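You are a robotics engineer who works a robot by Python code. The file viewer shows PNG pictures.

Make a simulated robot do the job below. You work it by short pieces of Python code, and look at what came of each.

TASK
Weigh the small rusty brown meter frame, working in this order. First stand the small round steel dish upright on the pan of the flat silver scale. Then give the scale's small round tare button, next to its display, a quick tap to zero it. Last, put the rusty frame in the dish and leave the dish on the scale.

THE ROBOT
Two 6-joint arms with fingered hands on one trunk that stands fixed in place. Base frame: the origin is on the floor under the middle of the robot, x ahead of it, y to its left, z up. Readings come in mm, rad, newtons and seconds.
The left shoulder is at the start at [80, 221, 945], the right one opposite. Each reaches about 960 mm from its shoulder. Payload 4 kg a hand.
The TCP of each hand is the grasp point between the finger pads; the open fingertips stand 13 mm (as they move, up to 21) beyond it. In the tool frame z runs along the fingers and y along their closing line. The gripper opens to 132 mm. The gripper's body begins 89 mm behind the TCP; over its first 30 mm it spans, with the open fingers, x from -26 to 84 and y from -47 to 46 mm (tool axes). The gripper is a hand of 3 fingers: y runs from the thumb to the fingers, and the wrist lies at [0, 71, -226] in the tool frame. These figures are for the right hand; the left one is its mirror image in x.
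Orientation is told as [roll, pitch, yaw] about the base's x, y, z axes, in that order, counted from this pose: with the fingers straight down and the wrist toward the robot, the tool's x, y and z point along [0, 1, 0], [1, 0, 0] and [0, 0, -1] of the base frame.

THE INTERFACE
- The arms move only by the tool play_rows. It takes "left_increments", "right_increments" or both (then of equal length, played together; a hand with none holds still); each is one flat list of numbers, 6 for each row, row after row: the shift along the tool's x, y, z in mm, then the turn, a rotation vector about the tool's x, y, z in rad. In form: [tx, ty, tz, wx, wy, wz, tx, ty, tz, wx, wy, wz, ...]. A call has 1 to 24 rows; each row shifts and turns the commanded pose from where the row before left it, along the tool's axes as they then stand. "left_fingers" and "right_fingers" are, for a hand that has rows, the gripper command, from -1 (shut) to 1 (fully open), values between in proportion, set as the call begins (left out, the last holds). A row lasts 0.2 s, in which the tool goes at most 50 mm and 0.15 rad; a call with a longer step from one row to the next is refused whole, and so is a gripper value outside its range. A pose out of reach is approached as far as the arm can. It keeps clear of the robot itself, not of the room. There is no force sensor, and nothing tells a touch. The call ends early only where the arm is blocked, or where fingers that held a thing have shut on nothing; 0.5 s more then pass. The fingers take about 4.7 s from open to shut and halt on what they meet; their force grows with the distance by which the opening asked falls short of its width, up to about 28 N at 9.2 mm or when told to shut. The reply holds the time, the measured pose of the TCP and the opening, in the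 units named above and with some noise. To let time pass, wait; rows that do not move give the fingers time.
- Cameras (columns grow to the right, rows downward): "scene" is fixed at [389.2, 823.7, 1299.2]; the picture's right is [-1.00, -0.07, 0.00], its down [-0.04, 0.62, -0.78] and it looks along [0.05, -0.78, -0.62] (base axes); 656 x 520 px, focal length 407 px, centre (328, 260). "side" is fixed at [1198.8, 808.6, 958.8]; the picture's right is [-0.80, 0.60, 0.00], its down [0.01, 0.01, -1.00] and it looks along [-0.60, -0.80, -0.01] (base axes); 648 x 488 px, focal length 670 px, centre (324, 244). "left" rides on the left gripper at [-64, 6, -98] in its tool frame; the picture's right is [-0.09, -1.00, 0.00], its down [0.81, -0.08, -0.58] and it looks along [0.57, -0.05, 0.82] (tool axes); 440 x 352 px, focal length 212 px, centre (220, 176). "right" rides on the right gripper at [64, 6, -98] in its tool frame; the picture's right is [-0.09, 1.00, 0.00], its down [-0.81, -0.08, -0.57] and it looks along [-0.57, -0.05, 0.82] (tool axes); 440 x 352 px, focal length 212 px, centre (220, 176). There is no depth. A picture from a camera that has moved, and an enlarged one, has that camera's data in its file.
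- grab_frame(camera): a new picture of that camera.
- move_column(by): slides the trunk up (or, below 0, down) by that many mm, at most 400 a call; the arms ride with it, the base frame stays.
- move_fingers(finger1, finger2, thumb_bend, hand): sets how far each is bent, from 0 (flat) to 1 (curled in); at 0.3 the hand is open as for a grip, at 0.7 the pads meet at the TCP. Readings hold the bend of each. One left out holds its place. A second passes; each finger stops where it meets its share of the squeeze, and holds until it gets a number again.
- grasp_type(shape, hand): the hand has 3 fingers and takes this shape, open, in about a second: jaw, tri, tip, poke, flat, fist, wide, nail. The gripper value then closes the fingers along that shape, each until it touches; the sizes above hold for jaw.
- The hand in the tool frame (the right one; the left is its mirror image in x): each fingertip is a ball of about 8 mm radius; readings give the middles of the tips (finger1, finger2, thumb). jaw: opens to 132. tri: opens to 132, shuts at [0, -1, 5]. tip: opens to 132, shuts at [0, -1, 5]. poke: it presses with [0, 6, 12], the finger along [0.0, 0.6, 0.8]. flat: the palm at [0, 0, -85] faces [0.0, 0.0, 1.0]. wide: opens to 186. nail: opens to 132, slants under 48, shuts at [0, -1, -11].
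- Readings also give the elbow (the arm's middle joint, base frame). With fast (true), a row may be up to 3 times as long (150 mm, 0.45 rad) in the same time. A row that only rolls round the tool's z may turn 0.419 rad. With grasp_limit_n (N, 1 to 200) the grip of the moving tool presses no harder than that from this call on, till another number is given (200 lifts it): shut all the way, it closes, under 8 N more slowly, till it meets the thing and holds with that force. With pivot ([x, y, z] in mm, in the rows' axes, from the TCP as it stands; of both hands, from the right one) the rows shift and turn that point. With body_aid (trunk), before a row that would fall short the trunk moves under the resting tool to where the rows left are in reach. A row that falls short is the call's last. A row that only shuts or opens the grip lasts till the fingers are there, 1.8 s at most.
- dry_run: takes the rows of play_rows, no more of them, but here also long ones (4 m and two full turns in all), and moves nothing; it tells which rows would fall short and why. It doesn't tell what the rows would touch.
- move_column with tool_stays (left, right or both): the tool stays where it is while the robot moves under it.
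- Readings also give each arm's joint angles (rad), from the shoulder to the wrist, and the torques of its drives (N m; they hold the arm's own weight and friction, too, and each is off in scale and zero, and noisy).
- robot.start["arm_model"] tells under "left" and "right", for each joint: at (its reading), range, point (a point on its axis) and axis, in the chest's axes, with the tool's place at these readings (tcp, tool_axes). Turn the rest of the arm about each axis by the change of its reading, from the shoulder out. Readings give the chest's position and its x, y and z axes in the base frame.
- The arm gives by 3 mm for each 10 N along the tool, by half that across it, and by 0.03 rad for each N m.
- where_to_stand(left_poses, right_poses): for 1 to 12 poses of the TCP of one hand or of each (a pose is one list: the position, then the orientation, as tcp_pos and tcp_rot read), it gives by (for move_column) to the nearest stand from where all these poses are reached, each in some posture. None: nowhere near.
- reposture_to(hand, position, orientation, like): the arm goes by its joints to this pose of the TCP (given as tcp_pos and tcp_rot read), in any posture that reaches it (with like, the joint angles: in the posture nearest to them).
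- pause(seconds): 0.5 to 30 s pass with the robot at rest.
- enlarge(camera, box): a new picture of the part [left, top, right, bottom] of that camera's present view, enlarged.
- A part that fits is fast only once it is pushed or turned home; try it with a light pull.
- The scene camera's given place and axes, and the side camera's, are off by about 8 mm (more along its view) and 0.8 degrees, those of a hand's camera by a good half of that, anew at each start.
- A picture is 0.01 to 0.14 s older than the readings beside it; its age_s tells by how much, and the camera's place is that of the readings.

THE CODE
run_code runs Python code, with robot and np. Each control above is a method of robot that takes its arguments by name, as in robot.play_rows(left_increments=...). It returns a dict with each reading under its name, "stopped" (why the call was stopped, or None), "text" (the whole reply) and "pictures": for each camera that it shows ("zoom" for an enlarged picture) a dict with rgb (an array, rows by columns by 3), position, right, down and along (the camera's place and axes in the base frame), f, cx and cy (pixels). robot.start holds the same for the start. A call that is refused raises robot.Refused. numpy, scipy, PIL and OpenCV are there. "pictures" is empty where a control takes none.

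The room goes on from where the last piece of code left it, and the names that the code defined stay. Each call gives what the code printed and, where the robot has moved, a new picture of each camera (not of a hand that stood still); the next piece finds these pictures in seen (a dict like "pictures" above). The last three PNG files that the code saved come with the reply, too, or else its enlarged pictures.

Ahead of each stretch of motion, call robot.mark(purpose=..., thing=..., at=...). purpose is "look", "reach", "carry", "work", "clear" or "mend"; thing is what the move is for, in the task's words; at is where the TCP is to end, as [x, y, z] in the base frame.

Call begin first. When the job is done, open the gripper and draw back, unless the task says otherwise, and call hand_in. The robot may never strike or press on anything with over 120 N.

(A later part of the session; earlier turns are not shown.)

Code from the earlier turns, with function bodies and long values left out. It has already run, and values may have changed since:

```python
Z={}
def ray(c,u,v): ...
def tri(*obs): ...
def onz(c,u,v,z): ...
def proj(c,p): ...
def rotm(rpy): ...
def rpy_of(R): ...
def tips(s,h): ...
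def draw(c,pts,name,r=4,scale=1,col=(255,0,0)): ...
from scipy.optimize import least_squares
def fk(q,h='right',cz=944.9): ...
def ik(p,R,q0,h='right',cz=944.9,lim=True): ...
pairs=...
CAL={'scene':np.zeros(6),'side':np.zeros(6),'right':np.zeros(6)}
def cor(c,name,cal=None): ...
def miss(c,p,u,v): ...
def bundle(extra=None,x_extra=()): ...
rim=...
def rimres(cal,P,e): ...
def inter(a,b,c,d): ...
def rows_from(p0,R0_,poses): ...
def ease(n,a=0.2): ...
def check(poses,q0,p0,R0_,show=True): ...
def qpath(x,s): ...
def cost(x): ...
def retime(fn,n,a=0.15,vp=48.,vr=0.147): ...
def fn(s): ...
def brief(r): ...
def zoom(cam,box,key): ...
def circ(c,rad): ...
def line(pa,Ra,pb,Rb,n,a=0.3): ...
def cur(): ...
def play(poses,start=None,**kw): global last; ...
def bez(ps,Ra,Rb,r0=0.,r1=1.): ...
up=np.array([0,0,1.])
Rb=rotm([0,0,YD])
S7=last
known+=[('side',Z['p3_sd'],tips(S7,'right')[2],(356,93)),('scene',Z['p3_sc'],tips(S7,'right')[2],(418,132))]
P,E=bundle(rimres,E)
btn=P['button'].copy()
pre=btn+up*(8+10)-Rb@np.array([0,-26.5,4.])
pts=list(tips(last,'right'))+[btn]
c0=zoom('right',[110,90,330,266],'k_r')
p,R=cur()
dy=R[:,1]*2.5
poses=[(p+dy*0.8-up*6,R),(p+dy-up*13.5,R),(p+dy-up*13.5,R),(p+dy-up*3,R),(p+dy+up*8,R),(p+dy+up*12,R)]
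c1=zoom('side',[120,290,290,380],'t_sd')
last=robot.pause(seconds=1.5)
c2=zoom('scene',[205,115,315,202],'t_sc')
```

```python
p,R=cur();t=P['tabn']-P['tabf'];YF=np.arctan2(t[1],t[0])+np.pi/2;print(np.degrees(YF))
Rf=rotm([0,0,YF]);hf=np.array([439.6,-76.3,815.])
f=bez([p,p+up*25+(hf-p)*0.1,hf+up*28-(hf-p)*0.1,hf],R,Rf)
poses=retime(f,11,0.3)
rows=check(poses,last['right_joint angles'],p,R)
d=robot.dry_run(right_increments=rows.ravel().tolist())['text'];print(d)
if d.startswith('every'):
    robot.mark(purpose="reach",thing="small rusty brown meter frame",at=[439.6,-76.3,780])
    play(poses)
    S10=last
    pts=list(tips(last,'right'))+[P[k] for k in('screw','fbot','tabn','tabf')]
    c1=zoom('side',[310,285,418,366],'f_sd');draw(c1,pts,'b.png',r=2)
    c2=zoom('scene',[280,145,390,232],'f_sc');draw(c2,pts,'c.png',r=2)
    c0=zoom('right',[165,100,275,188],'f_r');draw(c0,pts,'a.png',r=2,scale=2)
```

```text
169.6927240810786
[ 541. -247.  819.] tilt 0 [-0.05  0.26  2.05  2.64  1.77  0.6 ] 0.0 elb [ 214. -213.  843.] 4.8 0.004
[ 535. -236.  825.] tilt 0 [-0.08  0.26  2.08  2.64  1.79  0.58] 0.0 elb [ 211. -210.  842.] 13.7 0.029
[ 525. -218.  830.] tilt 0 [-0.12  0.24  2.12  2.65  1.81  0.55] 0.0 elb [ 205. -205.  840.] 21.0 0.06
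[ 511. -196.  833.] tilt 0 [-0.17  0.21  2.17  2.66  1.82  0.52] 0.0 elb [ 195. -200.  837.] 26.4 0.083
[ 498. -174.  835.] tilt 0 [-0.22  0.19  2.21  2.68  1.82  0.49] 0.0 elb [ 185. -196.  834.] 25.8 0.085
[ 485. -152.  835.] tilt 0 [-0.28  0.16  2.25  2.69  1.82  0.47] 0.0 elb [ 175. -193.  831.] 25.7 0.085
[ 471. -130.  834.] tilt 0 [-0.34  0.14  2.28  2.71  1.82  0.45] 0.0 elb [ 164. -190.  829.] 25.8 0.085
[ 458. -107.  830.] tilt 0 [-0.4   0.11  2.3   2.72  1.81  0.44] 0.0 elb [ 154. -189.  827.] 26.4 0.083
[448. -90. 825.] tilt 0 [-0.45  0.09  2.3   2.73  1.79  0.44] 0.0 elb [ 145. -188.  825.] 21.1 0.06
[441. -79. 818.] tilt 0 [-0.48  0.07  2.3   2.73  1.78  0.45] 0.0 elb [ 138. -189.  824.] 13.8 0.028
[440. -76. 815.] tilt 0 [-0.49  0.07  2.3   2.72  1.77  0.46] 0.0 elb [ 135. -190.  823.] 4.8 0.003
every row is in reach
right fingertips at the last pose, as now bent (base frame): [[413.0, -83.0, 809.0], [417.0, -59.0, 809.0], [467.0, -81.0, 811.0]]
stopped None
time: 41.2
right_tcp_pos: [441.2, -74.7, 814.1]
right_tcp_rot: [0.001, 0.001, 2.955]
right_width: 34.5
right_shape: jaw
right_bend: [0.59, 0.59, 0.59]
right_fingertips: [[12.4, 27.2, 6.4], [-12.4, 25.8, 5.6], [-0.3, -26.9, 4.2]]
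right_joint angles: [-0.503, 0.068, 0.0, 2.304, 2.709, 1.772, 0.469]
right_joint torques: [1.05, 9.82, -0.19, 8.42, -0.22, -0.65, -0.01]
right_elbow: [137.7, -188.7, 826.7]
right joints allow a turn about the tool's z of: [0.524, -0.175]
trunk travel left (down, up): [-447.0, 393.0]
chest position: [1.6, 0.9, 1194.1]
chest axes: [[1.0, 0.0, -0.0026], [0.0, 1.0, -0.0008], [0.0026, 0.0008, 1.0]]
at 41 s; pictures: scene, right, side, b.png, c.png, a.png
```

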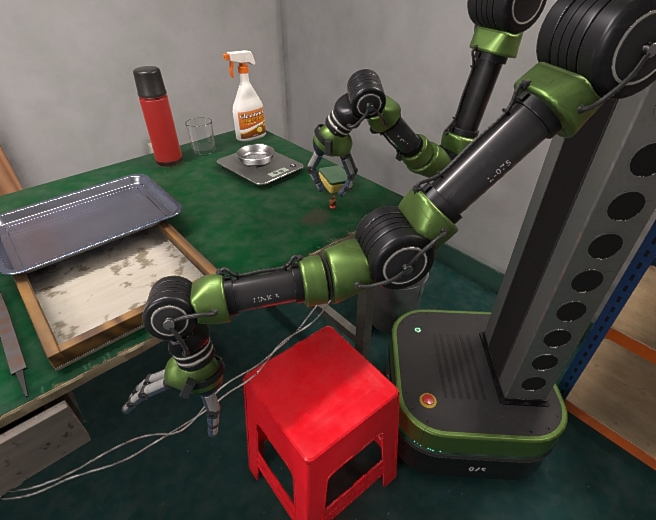

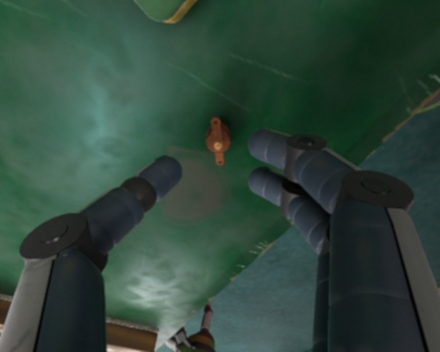

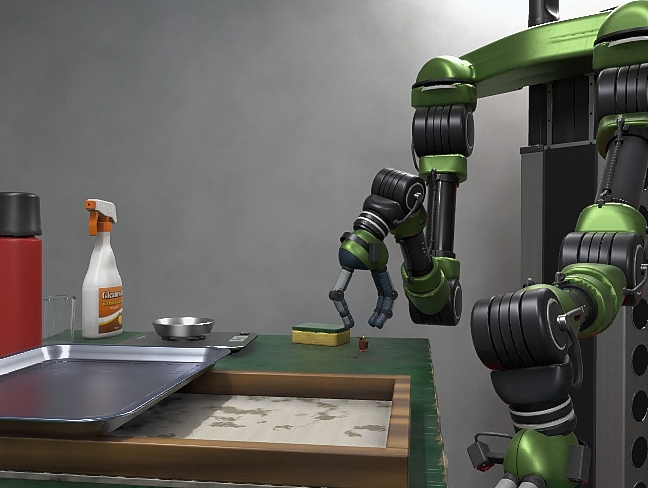

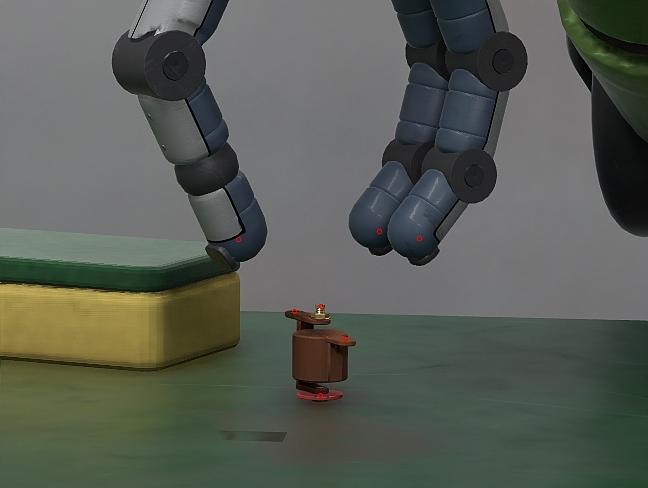

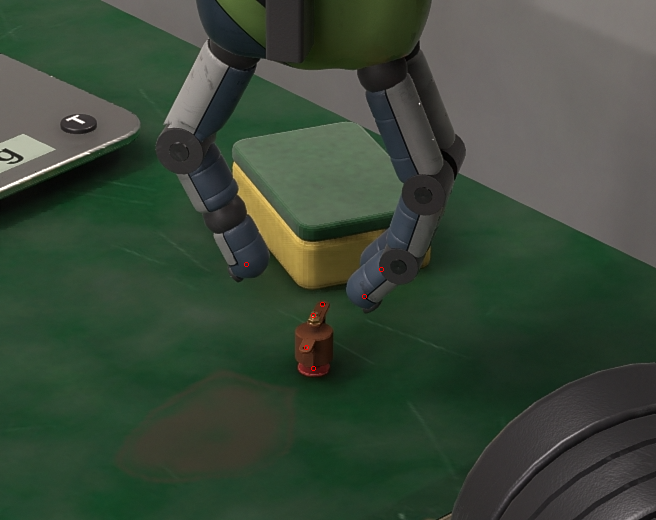

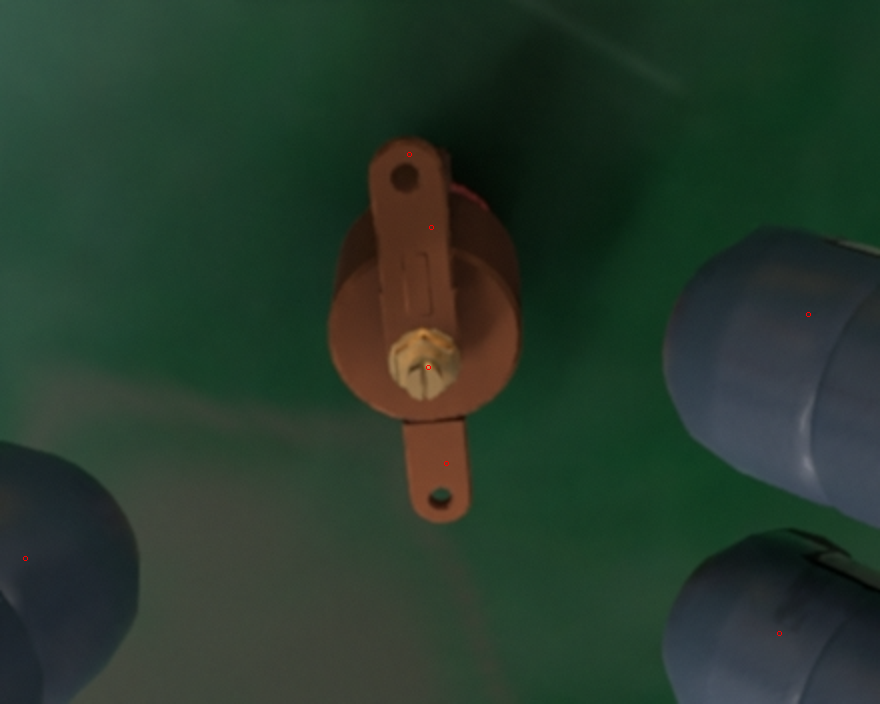

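```python
cr=cor(Z['f_r'],'right')
a1=onz(cr,425/2,337/2,780.5);a2=onz(cr,424/2,378/2,788.5);print(a1,a2)
fc=np.array([(a1[0]+a2[0]+P['screw'][0])/3,(a1[1]+a2[1]+P['screw'][1])/3,779.5])
p,R=cur();tg=fc-R[:,1]*2;tg[2]=779.5;print(tg)
play(line(p,R,tg,R,5))
pts=list(tips(last,'right'))
c1=zoom('side',[310,295,418,376],'f_sd');c2=zoom('scene',[280,145,390,232],'f_sc');c0=zoom('right',[140,90,300,218],'f_r2')
```

```text
[440.474 -74.491 780.5  ] [440.369 -74.798 788.5  ]
[442.149 -75.367 779.5  ]
stopped None
time: 42.6
right_tcp_pos: [441.4, -75.3, 780.3]
right_tcp_rot: [0.001, 0.001, 2.955]
right_width: 34.5
right_shape: jaw
right_bend: [0.59, 0.59, 0.59]
right_fingertips: [[12.4, 27.2, 6.4], [-12.4, 25.8, 5.6], [-0.3, -26.9, 4.2]]
right_joint angles: [-0.499, 0.009, 0.0, 2.25, 2.717, 1.67, 0.513]
right_joint torques: [1.13, 8.96, -0.58, 7.92, -0.25, -0.59, 0.03]
right_elbow: [114.1, -200.7, 819.3]
right joints allow a turn about the tool's z of: [0.698, -0.175]
trunk travel left (down, up): [-447.0, 393.0]
chest position: [1.5, 0.8, 1194.2]
chest axes: [[1.0, 0.0, -0.0025], [0.0, 1.0, -0.0008], [0.0025, 0.0008, 1.0]]
at 43 s; pictures: scene, right, side, 096_zoom.png, 097_zoom.png, 098_zoom.png
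```

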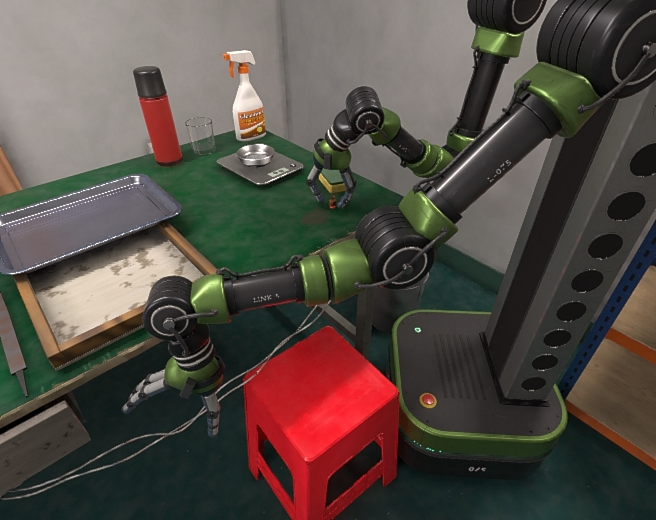

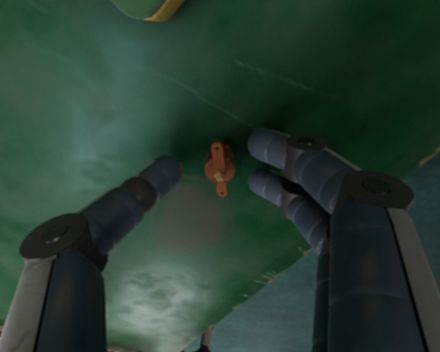

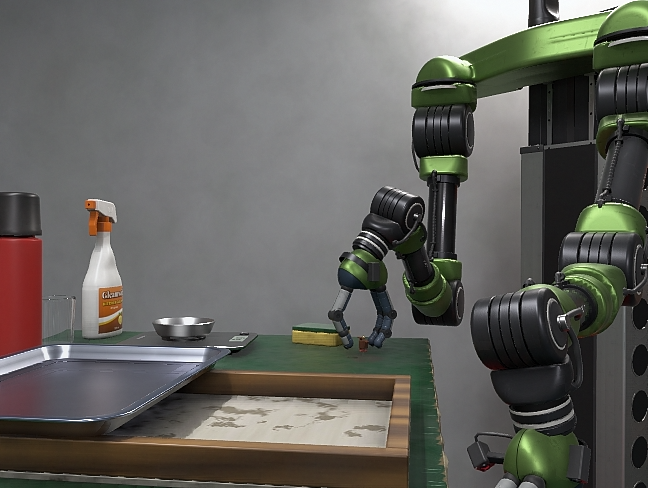

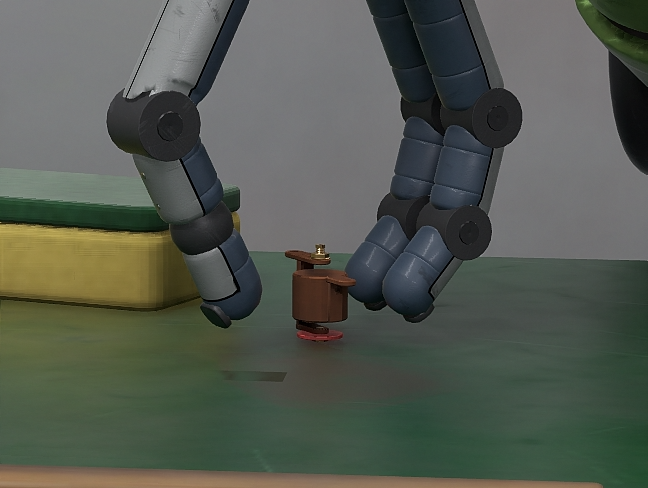

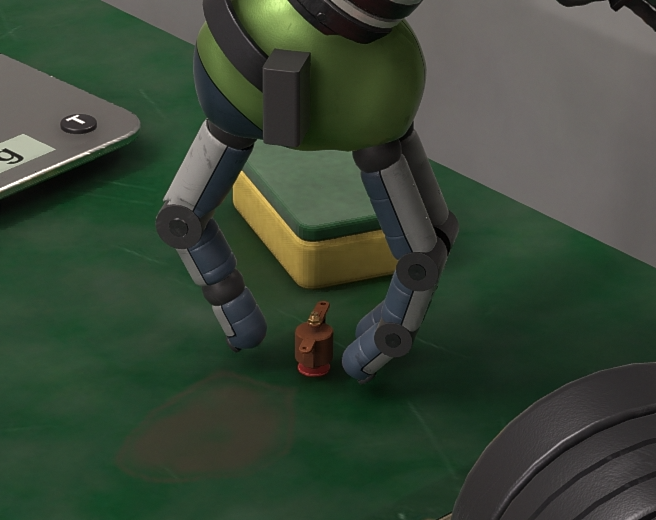

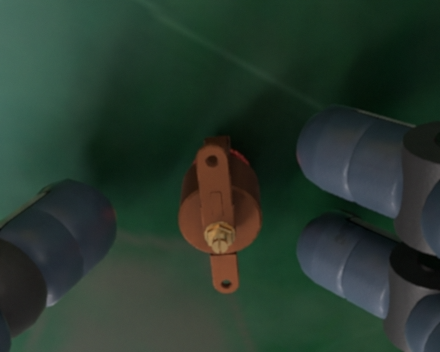

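```python
last=robot.play_rows(right_increments=[0.]*6,right_fingers=-1,grasp_limit_n=6);brief(last)
c1=zoom('side',[310,295,418,376],'f_sd');c2=zoom('scene',[280,145,390,232],'f_sc');c0=zoom('right',[140,90,300,218],'f_r3')
```

```text
stopped None
time: 44.2
right_tcp_pos: [441.5, -75.3, 780.1]
right_tcp_rot: [0.001, 0.001, 2.955]
right_width: 7.8
right_shape: jaw
right_bend: [0.69, 0.69, 0.67]
right_fingertips: [[11.9, 11.3, 4.5], [-12.1, 10.0, 5.4], [-0.3, -13.2, 2.5]]
right_joint angles: [-0.499, 0.009, 0.0, 2.25, 2.717, 1.669, 0.513]
right_joint torques: [0.44, 8.74, -0.5, 8.52, -0.33, -0.54, 0.0]
right_elbow: [114.1, -200.7, 819.3]
right joints allow a turn about the tool's z of: [0.698, -0.175]
trunk travel left (down, up): [-447.0, 393.0]
chest position: [1.6, 0.9, 1194.1]
chest axes: [[1.0, 0.0, -0.0026], [0.0, 1.0, -0.0008], [0.0026, 0.0008, 1.0]]
at 44 s; pictures: scene, right, side, 101_zoom.png, 102_zoom.png, 103_zoom.png
```

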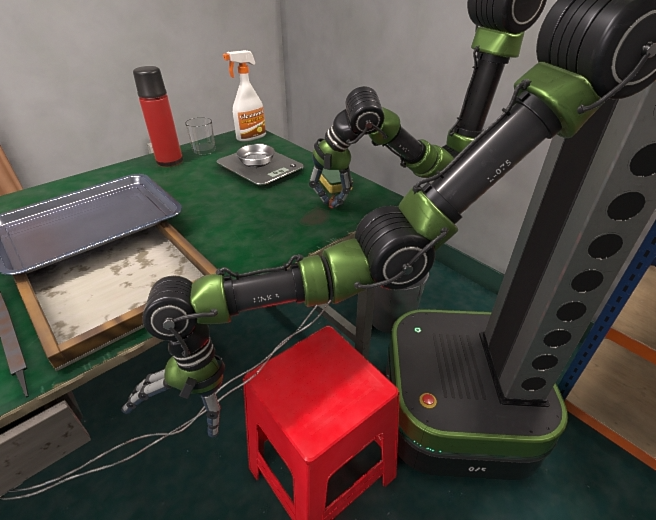

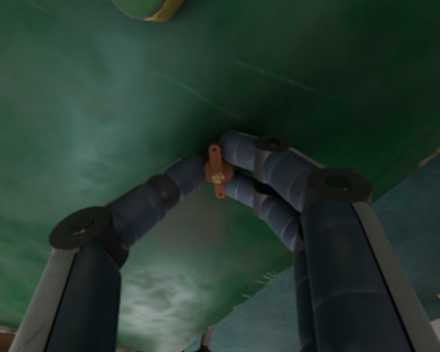

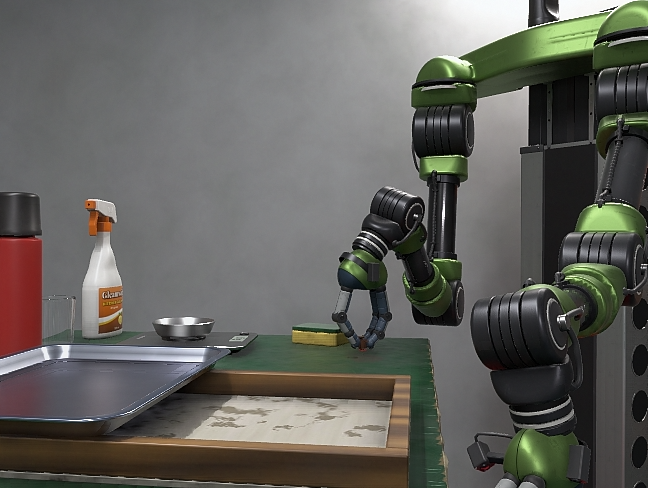

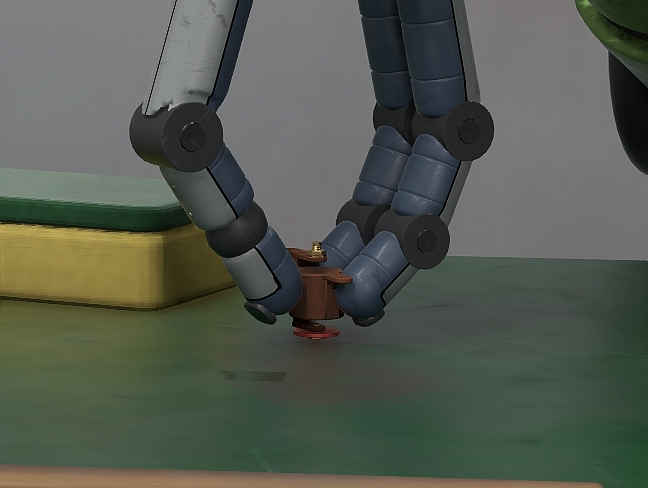

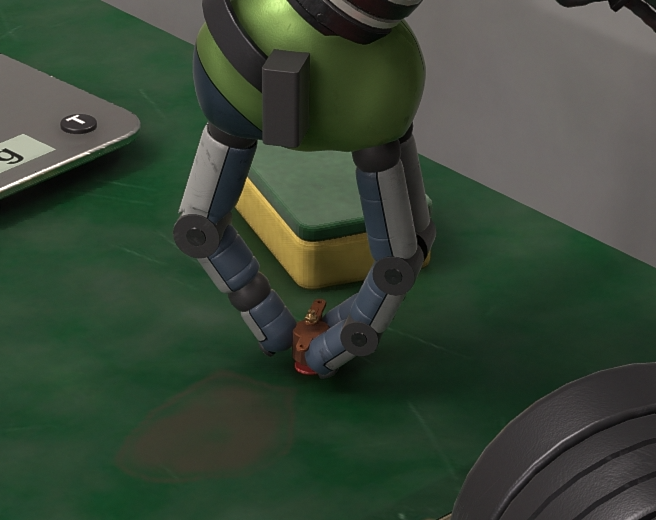

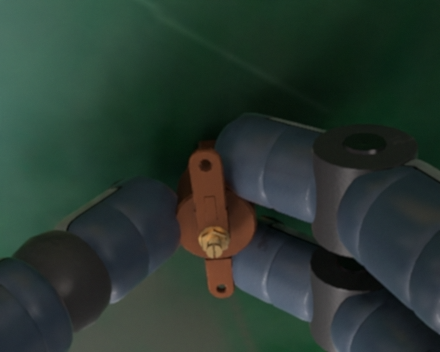

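```python
S11=last
def fitc(obs,x0,fix=None):
    global rim
    keep=rim;rim=obs
    s=least_squares(lambda e:np.r_[rimres(CAL,None,e),[(e[i]-v)/sg for i,(v,sg) in (fix or {}).items()]],np.array(x0,float));rim=keep
    return s.x,np.sqrt(np.diag(np.linalg.inv(s.jac.T@s.jac))),2*s.cost
h=lambda L:[(x/2,y/2) for x,y in L]
FL=fitc([('right',Z['dish_r'],h([(243,345),(614,350),(430,162),(430,527)])),('right',Z['dish_r3'],h([(228,350),(629,350),(430,170),(430,528)])),('scene',Z['dish_sc'],[(335,234),(202,295),(436,275),(250,253),(400,245)])],[614,49,766,40]);print('floor',FL)
DC=fitc([('scene',Z['t_sc'],[(189,226),(415,215),(310,176),(295,271),(215,194),(385,189),(225,260),(385,252)]),('side',Z['p3_sd'],[(138,188),(410,183),(274,168),(274,202)])],[675,-290,809,55],{3:(55.1,.3)});print('dish',DC)
dc=DC[0];assert np.linalg.norm(dc[:2]-[675,-290])<6
p,R=cur();ov=np.array([dc[0],dc[1],816.])
f=bez([p,p+up*70,p+up*100,ov+up*65,ov+up*50,ov],R,Rb,0.1,0.85)
poses=retime(f,18,0.33)
rows=check(poses,last['right_joint angles'],p,R)
d=robot.dry_run(right_increments=rows.ravel().tolist())['text'];print(d)
if d.startswith('every'):
    robot.mark(purpose="carry",thing="small rusty brown meter frame",at=[float(dc[0]),float(dc[1]),802])
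    play(poses)
    c1=zoom('side',[120,270,270,380],'q_sd');c2=zoom('scene',[205,115,315,202],'q_sc');c0=zoom('right',[140,90,300,218],'f_r4')
```

```text
floor (array([614.064,  48.603, 768.229,  37.33 ]), array([0.387, 0.386, 0.652, 0.345]), np.float64(0.9349582792593255))
dish (array([ 675.319, -290.634,  810.309,   55.04 ]), array([0.437, 1.245, 0.54 , 0.231]), np.float64(13.283959365151112))
[442. -75. 783.] tilt 0 [-0.5   0.02  2.24  2.72  1.67  0.51] 0.0 elb [ 118. -199.  820.] 2.8 0.0
[442. -75. 791.] tilt 0 [-0.49  0.03  2.26  2.72  1.7   0.5 ] 0.0 elb [ 123. -196.  821.] 8.5 0.0
[443. -76. 805.] tilt 0 [-0.49  0.06  2.28  2.72  1.74  0.48] 0.0 elb [ 132. -192.  823.] 14.1 0.0
[448. -81. 824.] tilt 0 [-0.47  0.1   2.29  2.72  1.79  0.45] 0.0 elb [ 146. -186.  825.] 19.7 0.008
[461. -93. 841.] tilt 0 [-0.43  0.15  2.29  2.72  1.83  0.42] 0.0 elb [ 165. -181.  830.] 24.7 0.04
[ 481. -112.  853.] tilt 0 [-0.37  0.21  2.26  2.72  1.85  0.41] 0.0 elb [ 186. -179.  835.] 29.6 0.061
[ 504. -133.  860.] tilt 0 [-0.3   0.26  2.21  2.71  1.86  0.41] 0.0 elb [ 206. -180.  842.] 31.9 0.067
[ 527. -154.  865.] tilt 0 [-0.24  0.31  2.15  2.71  1.85  0.42] 0.0 elb [ 225. -184.  849.] 32.1 0.066
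[ 551. -176.  868.] tilt 0 [-0.19  0.36  2.08  2.71  1.84  0.44] 0.0 elb [ 243. -189.  857.] 32.2 0.065
[ 574. -198.  869.] tilt 0 [-0.14  0.4   2.01  2.7   1.82  0.46] 0.0 elb [ 260. -195.  865.] 32.3 0.064
[ 598. -220.  869.] tilt 0 [-0.09  0.45  1.92  2.7   1.79  0.48] 0.0 elb [ 277. -202.  874.] 32.3 0.063
[ 622. -241.  866.] tilt 0 [-0.05  0.5   1.83  2.69  1.75  0.52] 0.0 elb [ 293. -210.  884.] 32.4 0.062
[ 644. -262.  862.] tilt 0 [-0.01  0.55  1.73  2.68  1.71  0.55] 0.0 elb [ 307. -217.  894.] 30.2 0.055
[ 661. -278.  854.] tilt 0 [0.02 0.58 1.65 2.68 1.67 0.58] 0.0 elb [ 316. -224.  902.] 25.0 0.038
[ 672. -288.  841.] tilt 0 [0.03 0.59 1.58 2.69 1.62 0.6 ] 0.0 elb [ 319. -228.  904.] 19.5 0.008
[ 675. -290.  827.] tilt 0 [0.04 0.58 1.56 2.69 1.58 0.61] 0.0 elb [ 316. -229.  902.] 14.0 0.0
[ 675. -291.  819.] tilt 0 [0.04 0.57 1.55 2.69 1.57 0.62] 0.0 elb [ 314. -229.  899.] 8.5 0.0
[ 675. -291.  816.] tilt 0 [0.04 0.57 1.54 2.69 1.56 0.62] 0.0 elb [ 313. -229.  899.] 2.8 0.0
every row is in reach
right fingertips at the last pose, as now bent (base frame): [[659.0, -292.0, 811.0], [677.0, -275.0, 811.0], [685.0, -300.0, 813.0]]
stopped None
time: 48.2
right_tcp_pos: [674.8, -290.7, 816.4]
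right_tcp_rot: [0.0, -0.002, 2.357]
right_width: 7.6
right_shape: jaw
right_bend: [0.69, 0.69, 0.67]
right_fingertips: [[11.9, 11.3, 4.5], [-11.8, 10.0, 6.1], [-0.3, -13.2, 2.5]]
right_joint angles: [0.038, 0.56, 0.0, 1.564, 2.691, 1.569, 0.616]
right_joint torques: [-0.08, 20.42, -0.22, 8.24, -0.42, -0.61, 0.05]
right_elbow: [312.7, -227.9, 896.3]
right joints allow a turn about the tool's z of: [0.873, -0.175]
trunk travel left (down, up): [-447.0, 393.0]
chest position: [4.7, 1.3, 1193.9]
chest axes: [[1.0, 0.0, -0.0035], [0.0, 1.0, -0.0004], [0.0035, 0.0004, 1.0]]
at 48 s; pictures: scene, right, side, 107_zoom.png, 108_zoom.png, 109_zoom.png
```

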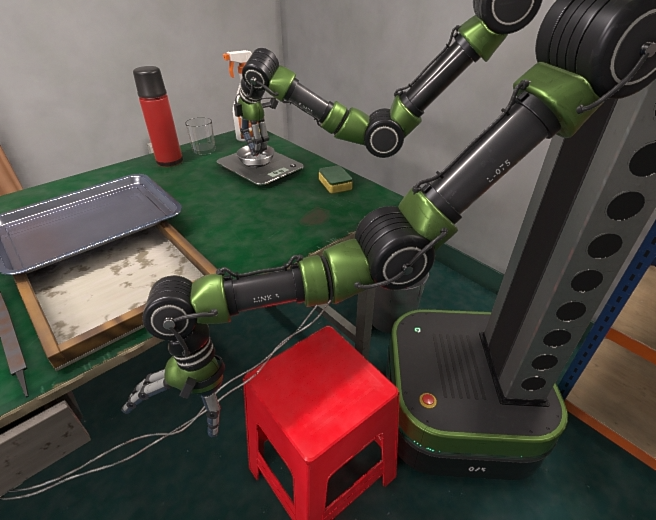

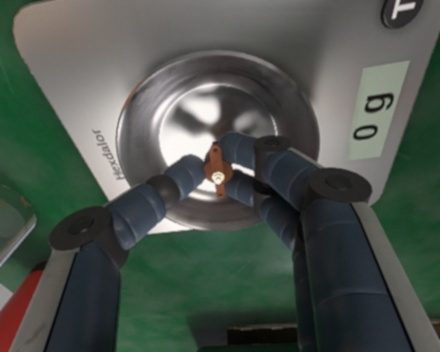

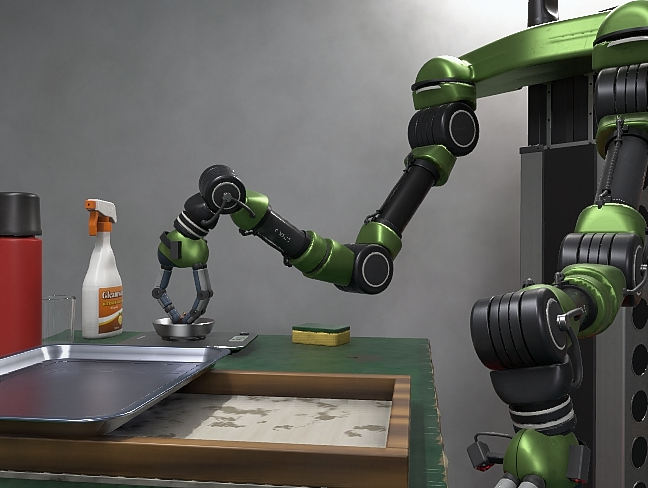

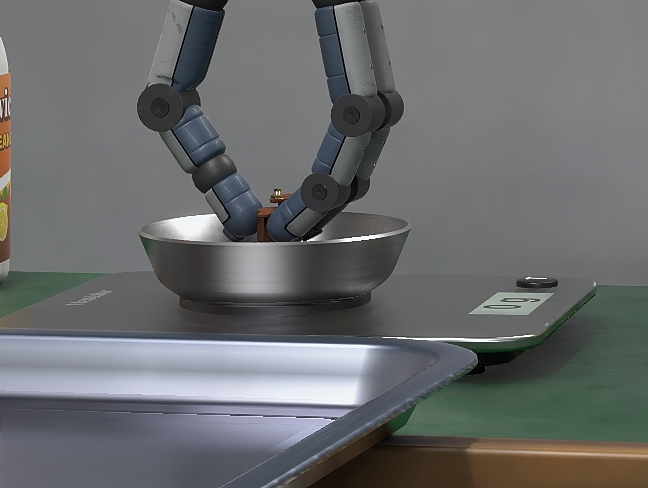

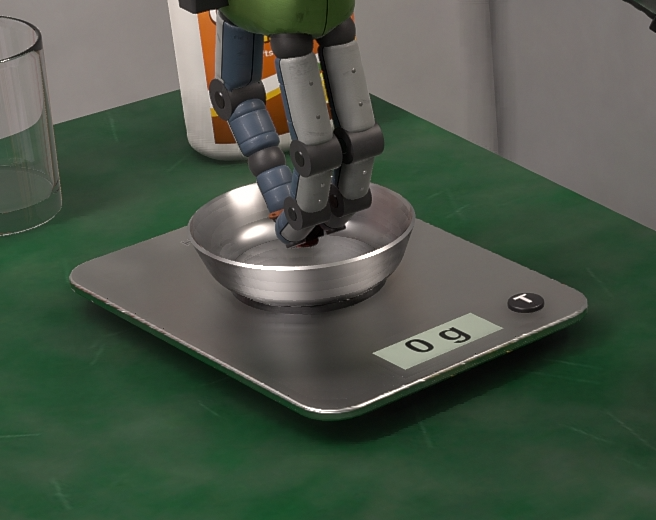

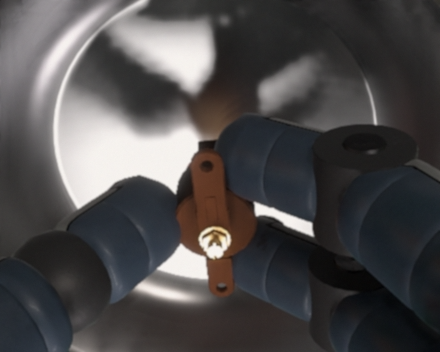

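```python
p,R=cur()
play(line(p,R,np.array([p[0],p[1],803.2]),R,4))
c1=zoom('side',[120,270,270,380],'q_sd');c2=zoom('scene',[205,115,315,202],'q_sc');c0=zoom('right',[140,90,300,218],'f_r5')
```

```text
stopped None
time: 49.4
right_tcp_pos: [676.9, -290.4, 805.2]
right_tcp_rot: [0.0, 0.0, 2.357]
right_width: 7.7
right_shape: jaw
right_bend: [0.69, 0.69, 0.67]
right_fingertips: [[11.1, 9.9, 4.6], [-12.1, 10.7, 5.2], [-0.3, -13.2, 2.5]]
right_joint angles: [0.038, 0.548, 0.0, 1.548, 2.691, 1.541, 0.63]
right_joint torques: [0.49, 18.29, -0.33, 6.96, -0.24, -0.32, 0.06]
right_elbow: [307.5, -230.4, 896.2]
right joints allow a turn about the tool's z of: [1.047, -0.175]
trunk travel left (down, up): [-447.0, 393.0]
chest position: [4.2, 1.5, 1193.9]
chest axes: [[1.0, 0.0, -0.003], [0.0, 1.0, -0.0006], [0.003, 0.0006, 1.0]]
at 49 s; pictures: scene, right, side, 112_zoom.png, 113_zoom.png, 114_zoom.png
```

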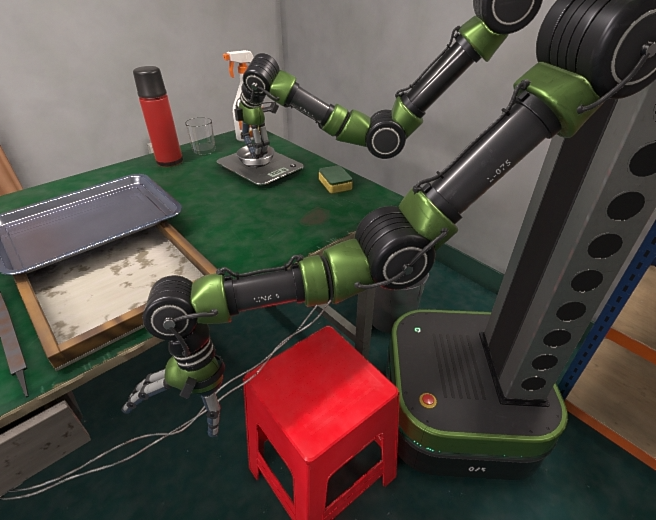

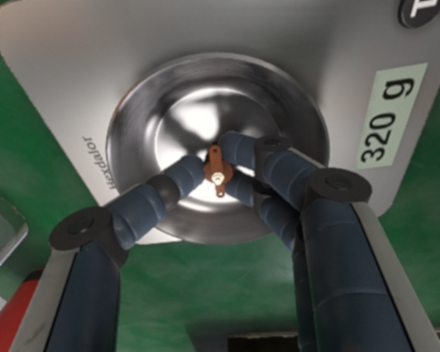

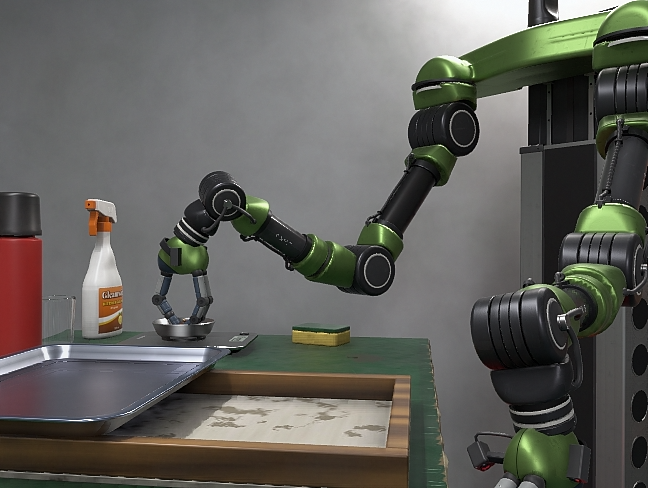

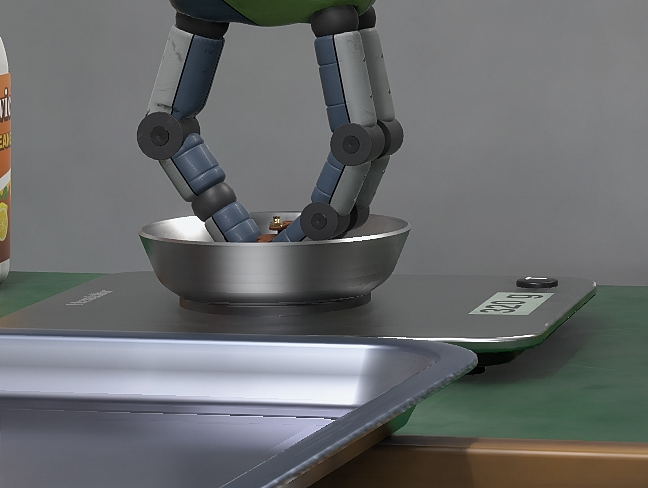

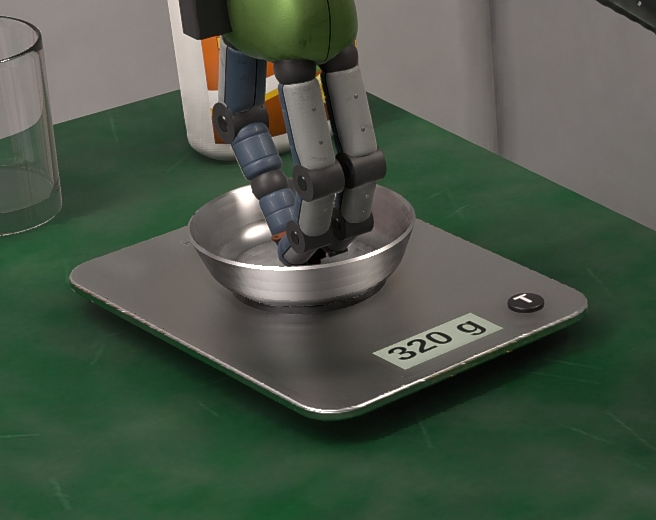

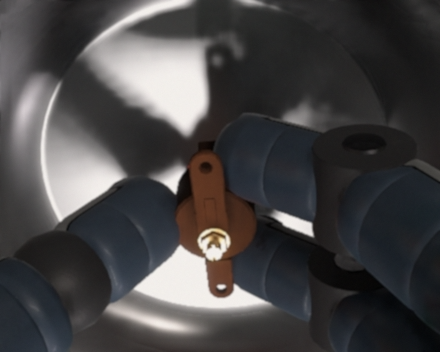

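```python
p,R=cur();end=np.array([590,-245,890.])
f=bez([p+up*1.5,p+up*50,p+up*75,end+np.array([30,-15,0]),end],R,R)
poses=retime(f,12,0.35)
rows=check(poses,last['right_joint angles'],p+up*1.5,R)
d=robot.dry_run(right_increments=rows.ravel().tolist())['text'];print(d)
robot.mark(purpose="clear",thing="small rusty brown meter frame",at=[float(x) for x in end])
play(line(p,R,p+up*1.5,R,4),right_fingers=-0.57)
c1=zoom('side',[120,270,270,380],'q_sd');c2=zoom('scene',[205,115,315,202],'q_sc');c0=zoom('right',[140,90,300,218],'f_r6')
```

```text
[ 677. -290.  809.] tilt 0 [0.04 0.56 1.53 2.69 1.54 0.63] 0.0 elb [ 311. -229.  898.] 2.3 0.0
[ 677. -290.  816.] tilt 0 [0.04 0.57 1.54 2.69 1.56 0.62] 0.0 elb [ 314. -229.  900.] 6.9 0.0
[ 677. -290.  828.] tilt 0 [0.04 0.58 1.55 2.69 1.58 0.61] 0.0 elb [ 317. -229.  903.] 11.6 0.0
[ 675. -289.  844.] tilt 0 [0.04 0.6  1.58 2.69 1.62 0.6 ] 0.0 elb [ 322. -229.  906.] 16.2 0.0
[ 668. -286.  861.] tilt 0 [0.03 0.6  1.62 2.68 1.67 0.58] 0.0 elb [ 324. -227.  908.] 19.3 0.0
[ 655. -279.  874.] tilt 0 [0.02 0.59 1.69 2.68 1.72 0.56] 0.0 elb [ 321. -224.  905.] 19.3 0.0
[ 639. -271.  882.] tilt 0 [0.   0.57 1.75 2.66 1.77 0.55] 0.0 elb [ 315. -220.  900.] 19.4 0.0
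[ 623. -262.  887.] tilt 0 [-0.02  0.55  1.82  2.65  1.81  0.54] 0.0 elb [ 307. -216.  894.] 19.4 0.0
[ 609. -254.  889.] tilt 0 [-0.03  0.52  1.88  2.64  1.84  0.54] 0.0 elb [ 299. -213.  889.] 16.2 0.0
[ 598. -249.  890.] tilt 0 [-0.04  0.5   1.91  2.63  1.86  0.54] 0.0 elb [ 293. -211.  885.] 11.6 0.0
[ 592. -246.  890.] tilt 0 [-0.05  0.49  1.94  2.62  1.87  0.53] 0.0 elb [ 290. -209.  882.] 6.9 0.0
[ 590. -245.  890.] tilt 0 [-0.05  0.49  1.94  2.62  1.88  0.53] 0.0 elb [ 288. -209.  881.] 2.3 0.0
every row is in reach
right fingertips at the last pose, as now bent (base frame): [[573.0, -247.0, 881.0], [590.0, -230.0, 881.0], [598.0, -255.0, 883.0]]
stopped None
time: 51.2
right_tcp_pos: [674.9, -289.7, 802.9]
right_tcp_rot: [0.0, -0.002, 2.357]
right_width: 28.8
right_shape: jaw
right_bend: [0.61, 0.61, 0.61]
right_fingertips: [[12.5, 22.3, 4.8], [-12.0, 21.7, 6.1], [0.0, -23.4, 3.5]]
right_joint angles: [0.037, 0.546, 0.0, 1.548, 2.691, 1.543, 0.63]
right_joint torques: [0.26, 21.07, -0.38, 8.99, -0.38, -0.43, -0.03]
right_elbow: [308.2, -230.4, 893.6]
right joints allow a turn about the tool's z of: [1.047, -0.175]
trunk travel left (down, up): [-447.0, 393.0]
chest position: [4.7, 1.3, 1193.8]
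chest axes: [[1.0, 0.0, -0.0034], [0.0, 1.0, -0.0004], [0.0034, 0.0004, 1.0]]
at 51 s; pictures: scene, right, side, 118_zoom.png, 119_zoom.png, 120_zoom.png
```

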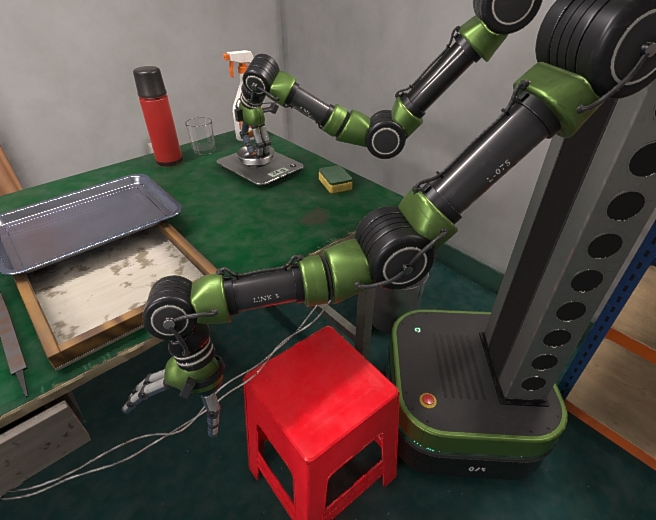

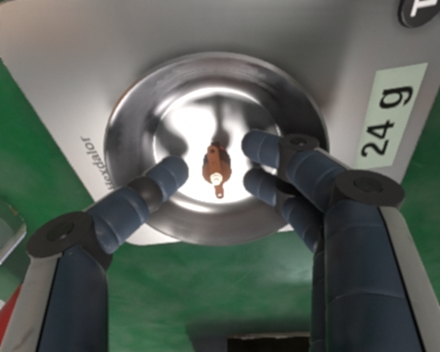

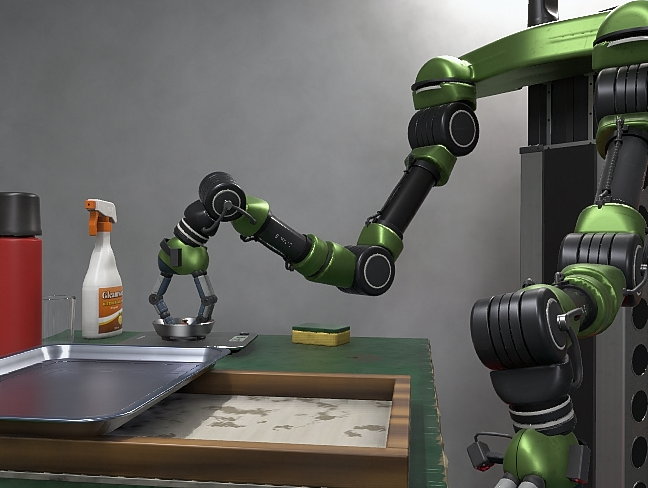

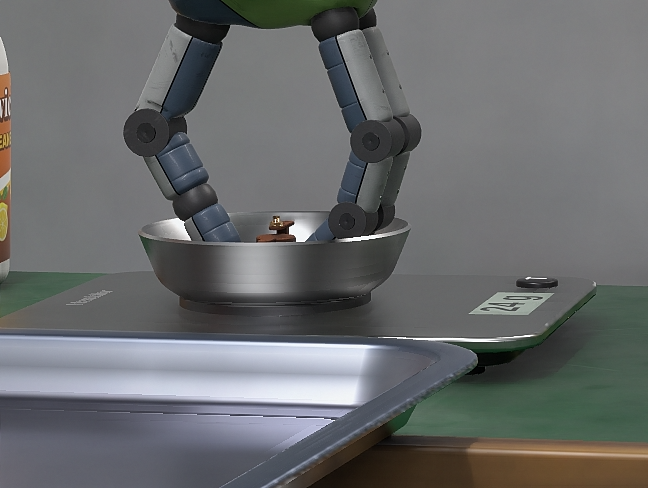

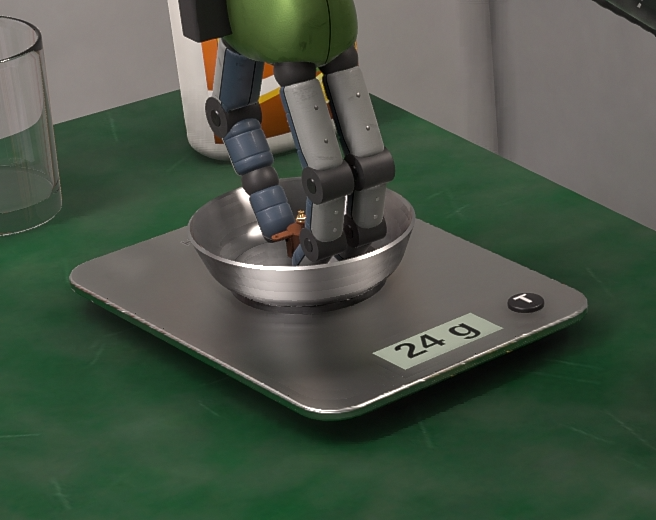

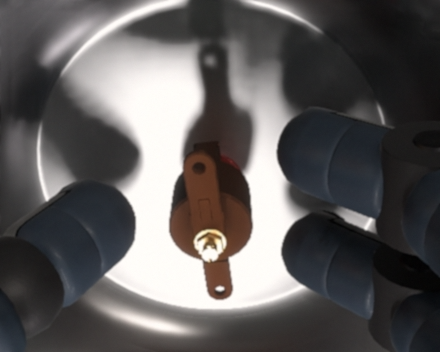

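```python
p,R=cur();m=p+up*45
last=robot.play_rows(right_increments=rows_from(p,R,[(p+up*z,R) for z in (4,14,29,45)]));print(last['stopped'],last['right_tcp_pos'])
end=np.array([565,-235,895.])
robot.mark(purpose="clear",thing="small rusty brown meter frame",at=[float(x) for x in end])
poses=retime(bez([m,m+up*35,end+np.array([50,-25,0]),end],R,R),12,0.3)
d=robot.dry_run(right_increments=rows_from(m,R,poses))['text'];print(d)
if d.startswith('every') and last['stopped'] is None:
    play(poses,start=(m,R),right_fingers=1)
    last=robot.pause(seconds=2);print(last['text'])
c1=zoom('side',[120,290,290,400],'e_sd');c2=zoom('scene',[205,115,315,202],'e_sc');c3=zoom('scene',[100,40,420,290],'e_all')
```

```text
None [676.7, -290.8, 850.7]
every row is in reach
right fingertips at the last pose, as now bent (base frame): [[542.0, -229.0, 891.0], [559.0, -212.0, 890.0], [582.0, -253.0, 892.0]]
stopped None
time: 55.4
right_tcp_pos: [567.0, -234.9, 897.1]
right_tcp_rot: [0.0, 0.0, 2.357]
right_width: 130.1
right_shape: jaw
right_bend: [0.3, 0.3, 0.31]
right_fingertips: [[11.9, 74.0, 5.3], [-12.0, 73.2, 4.7], [-0.5, -74.1, 4.6]]
right_joint angles: [-0.08, 0.45, 0.0, 2.046, 2.592, 1.937, 0.513]
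right_joint torques: [-0.06, 17.58, -0.44, 6.88, -0.38, -0.4, -0.01]
right_elbow: [277.9, -205.2, 874.3]
right joints allow a turn about the tool's z of: [0.175, -0.349]
trunk travel left (down, up): [-447.0, 393.0]
chest position: [4.4, 1.5, 1193.9]
chest axes: [[1.0, 0.0, -0.0031], [0.0, 1.0, -0.0006], [0.0031, 0.0006, 1.0]]
time: 57.4
left_tcp_pos: [689.0, 443.2, 639.2]
left_tcp_rot: [0.19, -0.472, -0.046]
left_width: 131.1
left_shape: jaw
left_bend: [0.3, 0.3, 0.27]
left_fingertips: [[-12.2, 73.8, 4.9], [11.8, 74.3, 4.8], [-0.2, -74.6, 3.8]]
left_joint angles: [0.309, 0.641, 0.0, 0.908, -0.218, -1.712, -0.264]
left_joint torques: [0.56, 19.79, 0.86, 6.93, -0.18, -0.02, -0.05]
left_elbow: [321.3, 297.1, 916.5]
right_tcp_pos: [567.1, -235.3, 896.6]
right_tcp_rot: [0.0, -0.002, 2.357]
right_width: 130.1
right_shape: jaw
right_bend: [0.3, 0.3, 0.31]
right_fingertips: [[11.9, 74.0, 5.3], [-12.0, 73.2, 4.7], [-0.5, -74.1, 4.6]]
right_joint angles: [-0.079, 0.45, 0.0, 2.044, 2.594, 1.936, 0.513]
right_joint torques: [0.12, 17.2, -0.38, 7.15, -0.34, -0.5, 0.01]
right_elbow: [277.9, -205.2, 874.3]
trunk travel left (down, up): [-447.0, 393.0]
chest position: [4.4, 1.5, 1193.9]
chest axes: [[1.0, 0.0, -0.0032], [0.0, 1.0, -0.0006], [0.0032, 0.0006, 1.0]]
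at 57 s; pictures: scene, right, side, 126_zoom.png, 127_zoom.png, 128_zoom.png
```

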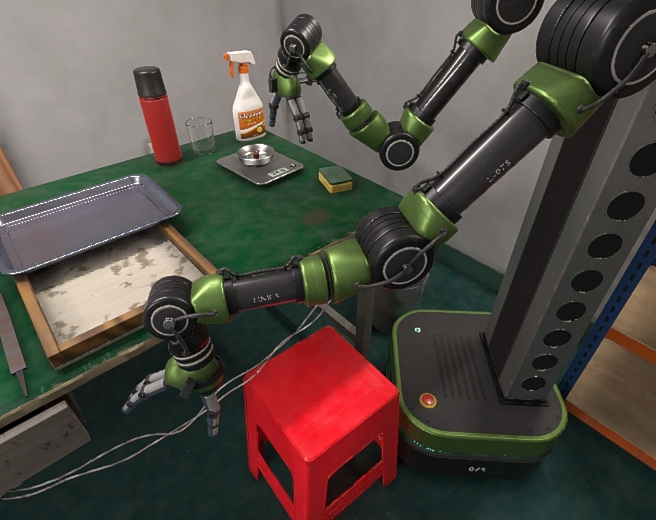

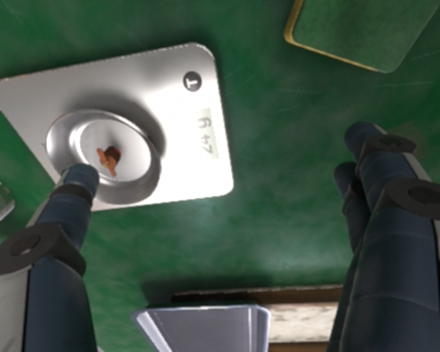

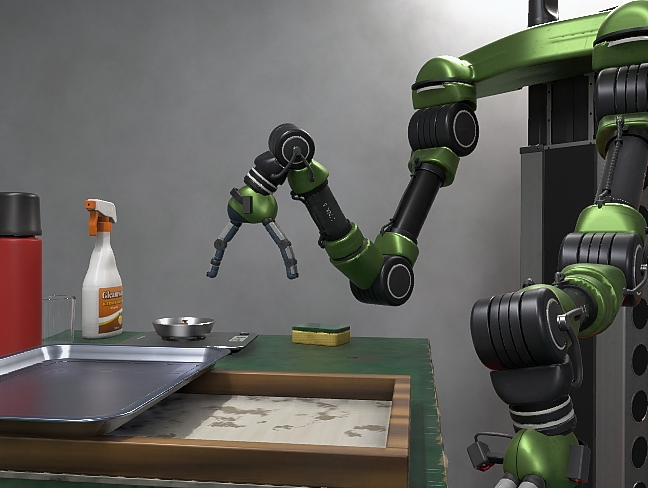

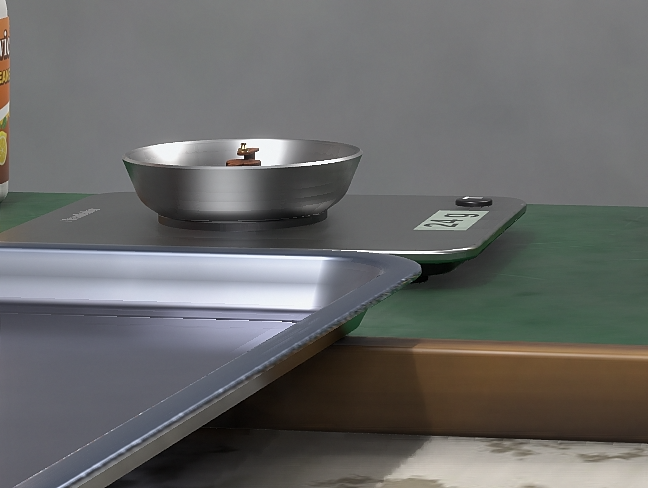

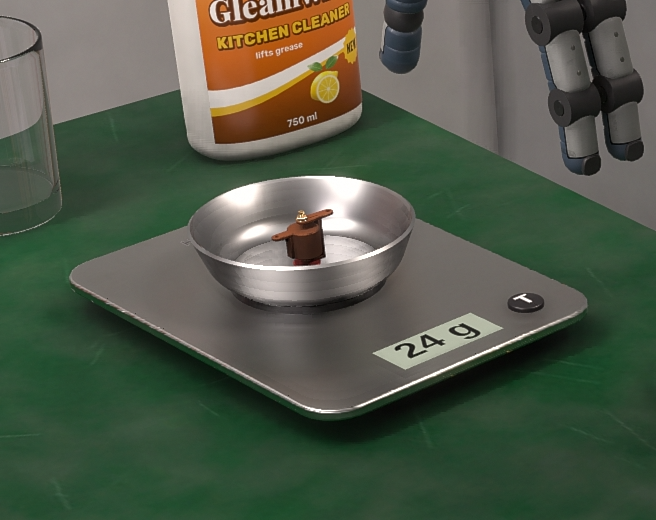

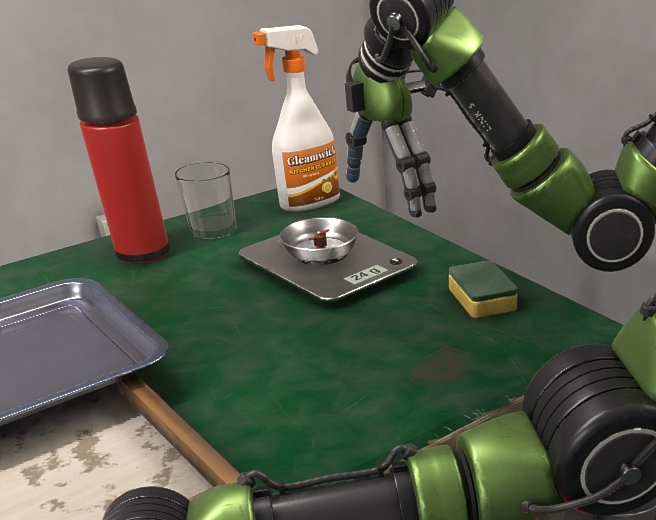

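Request:
hand_in()

```text
Handed in.
```

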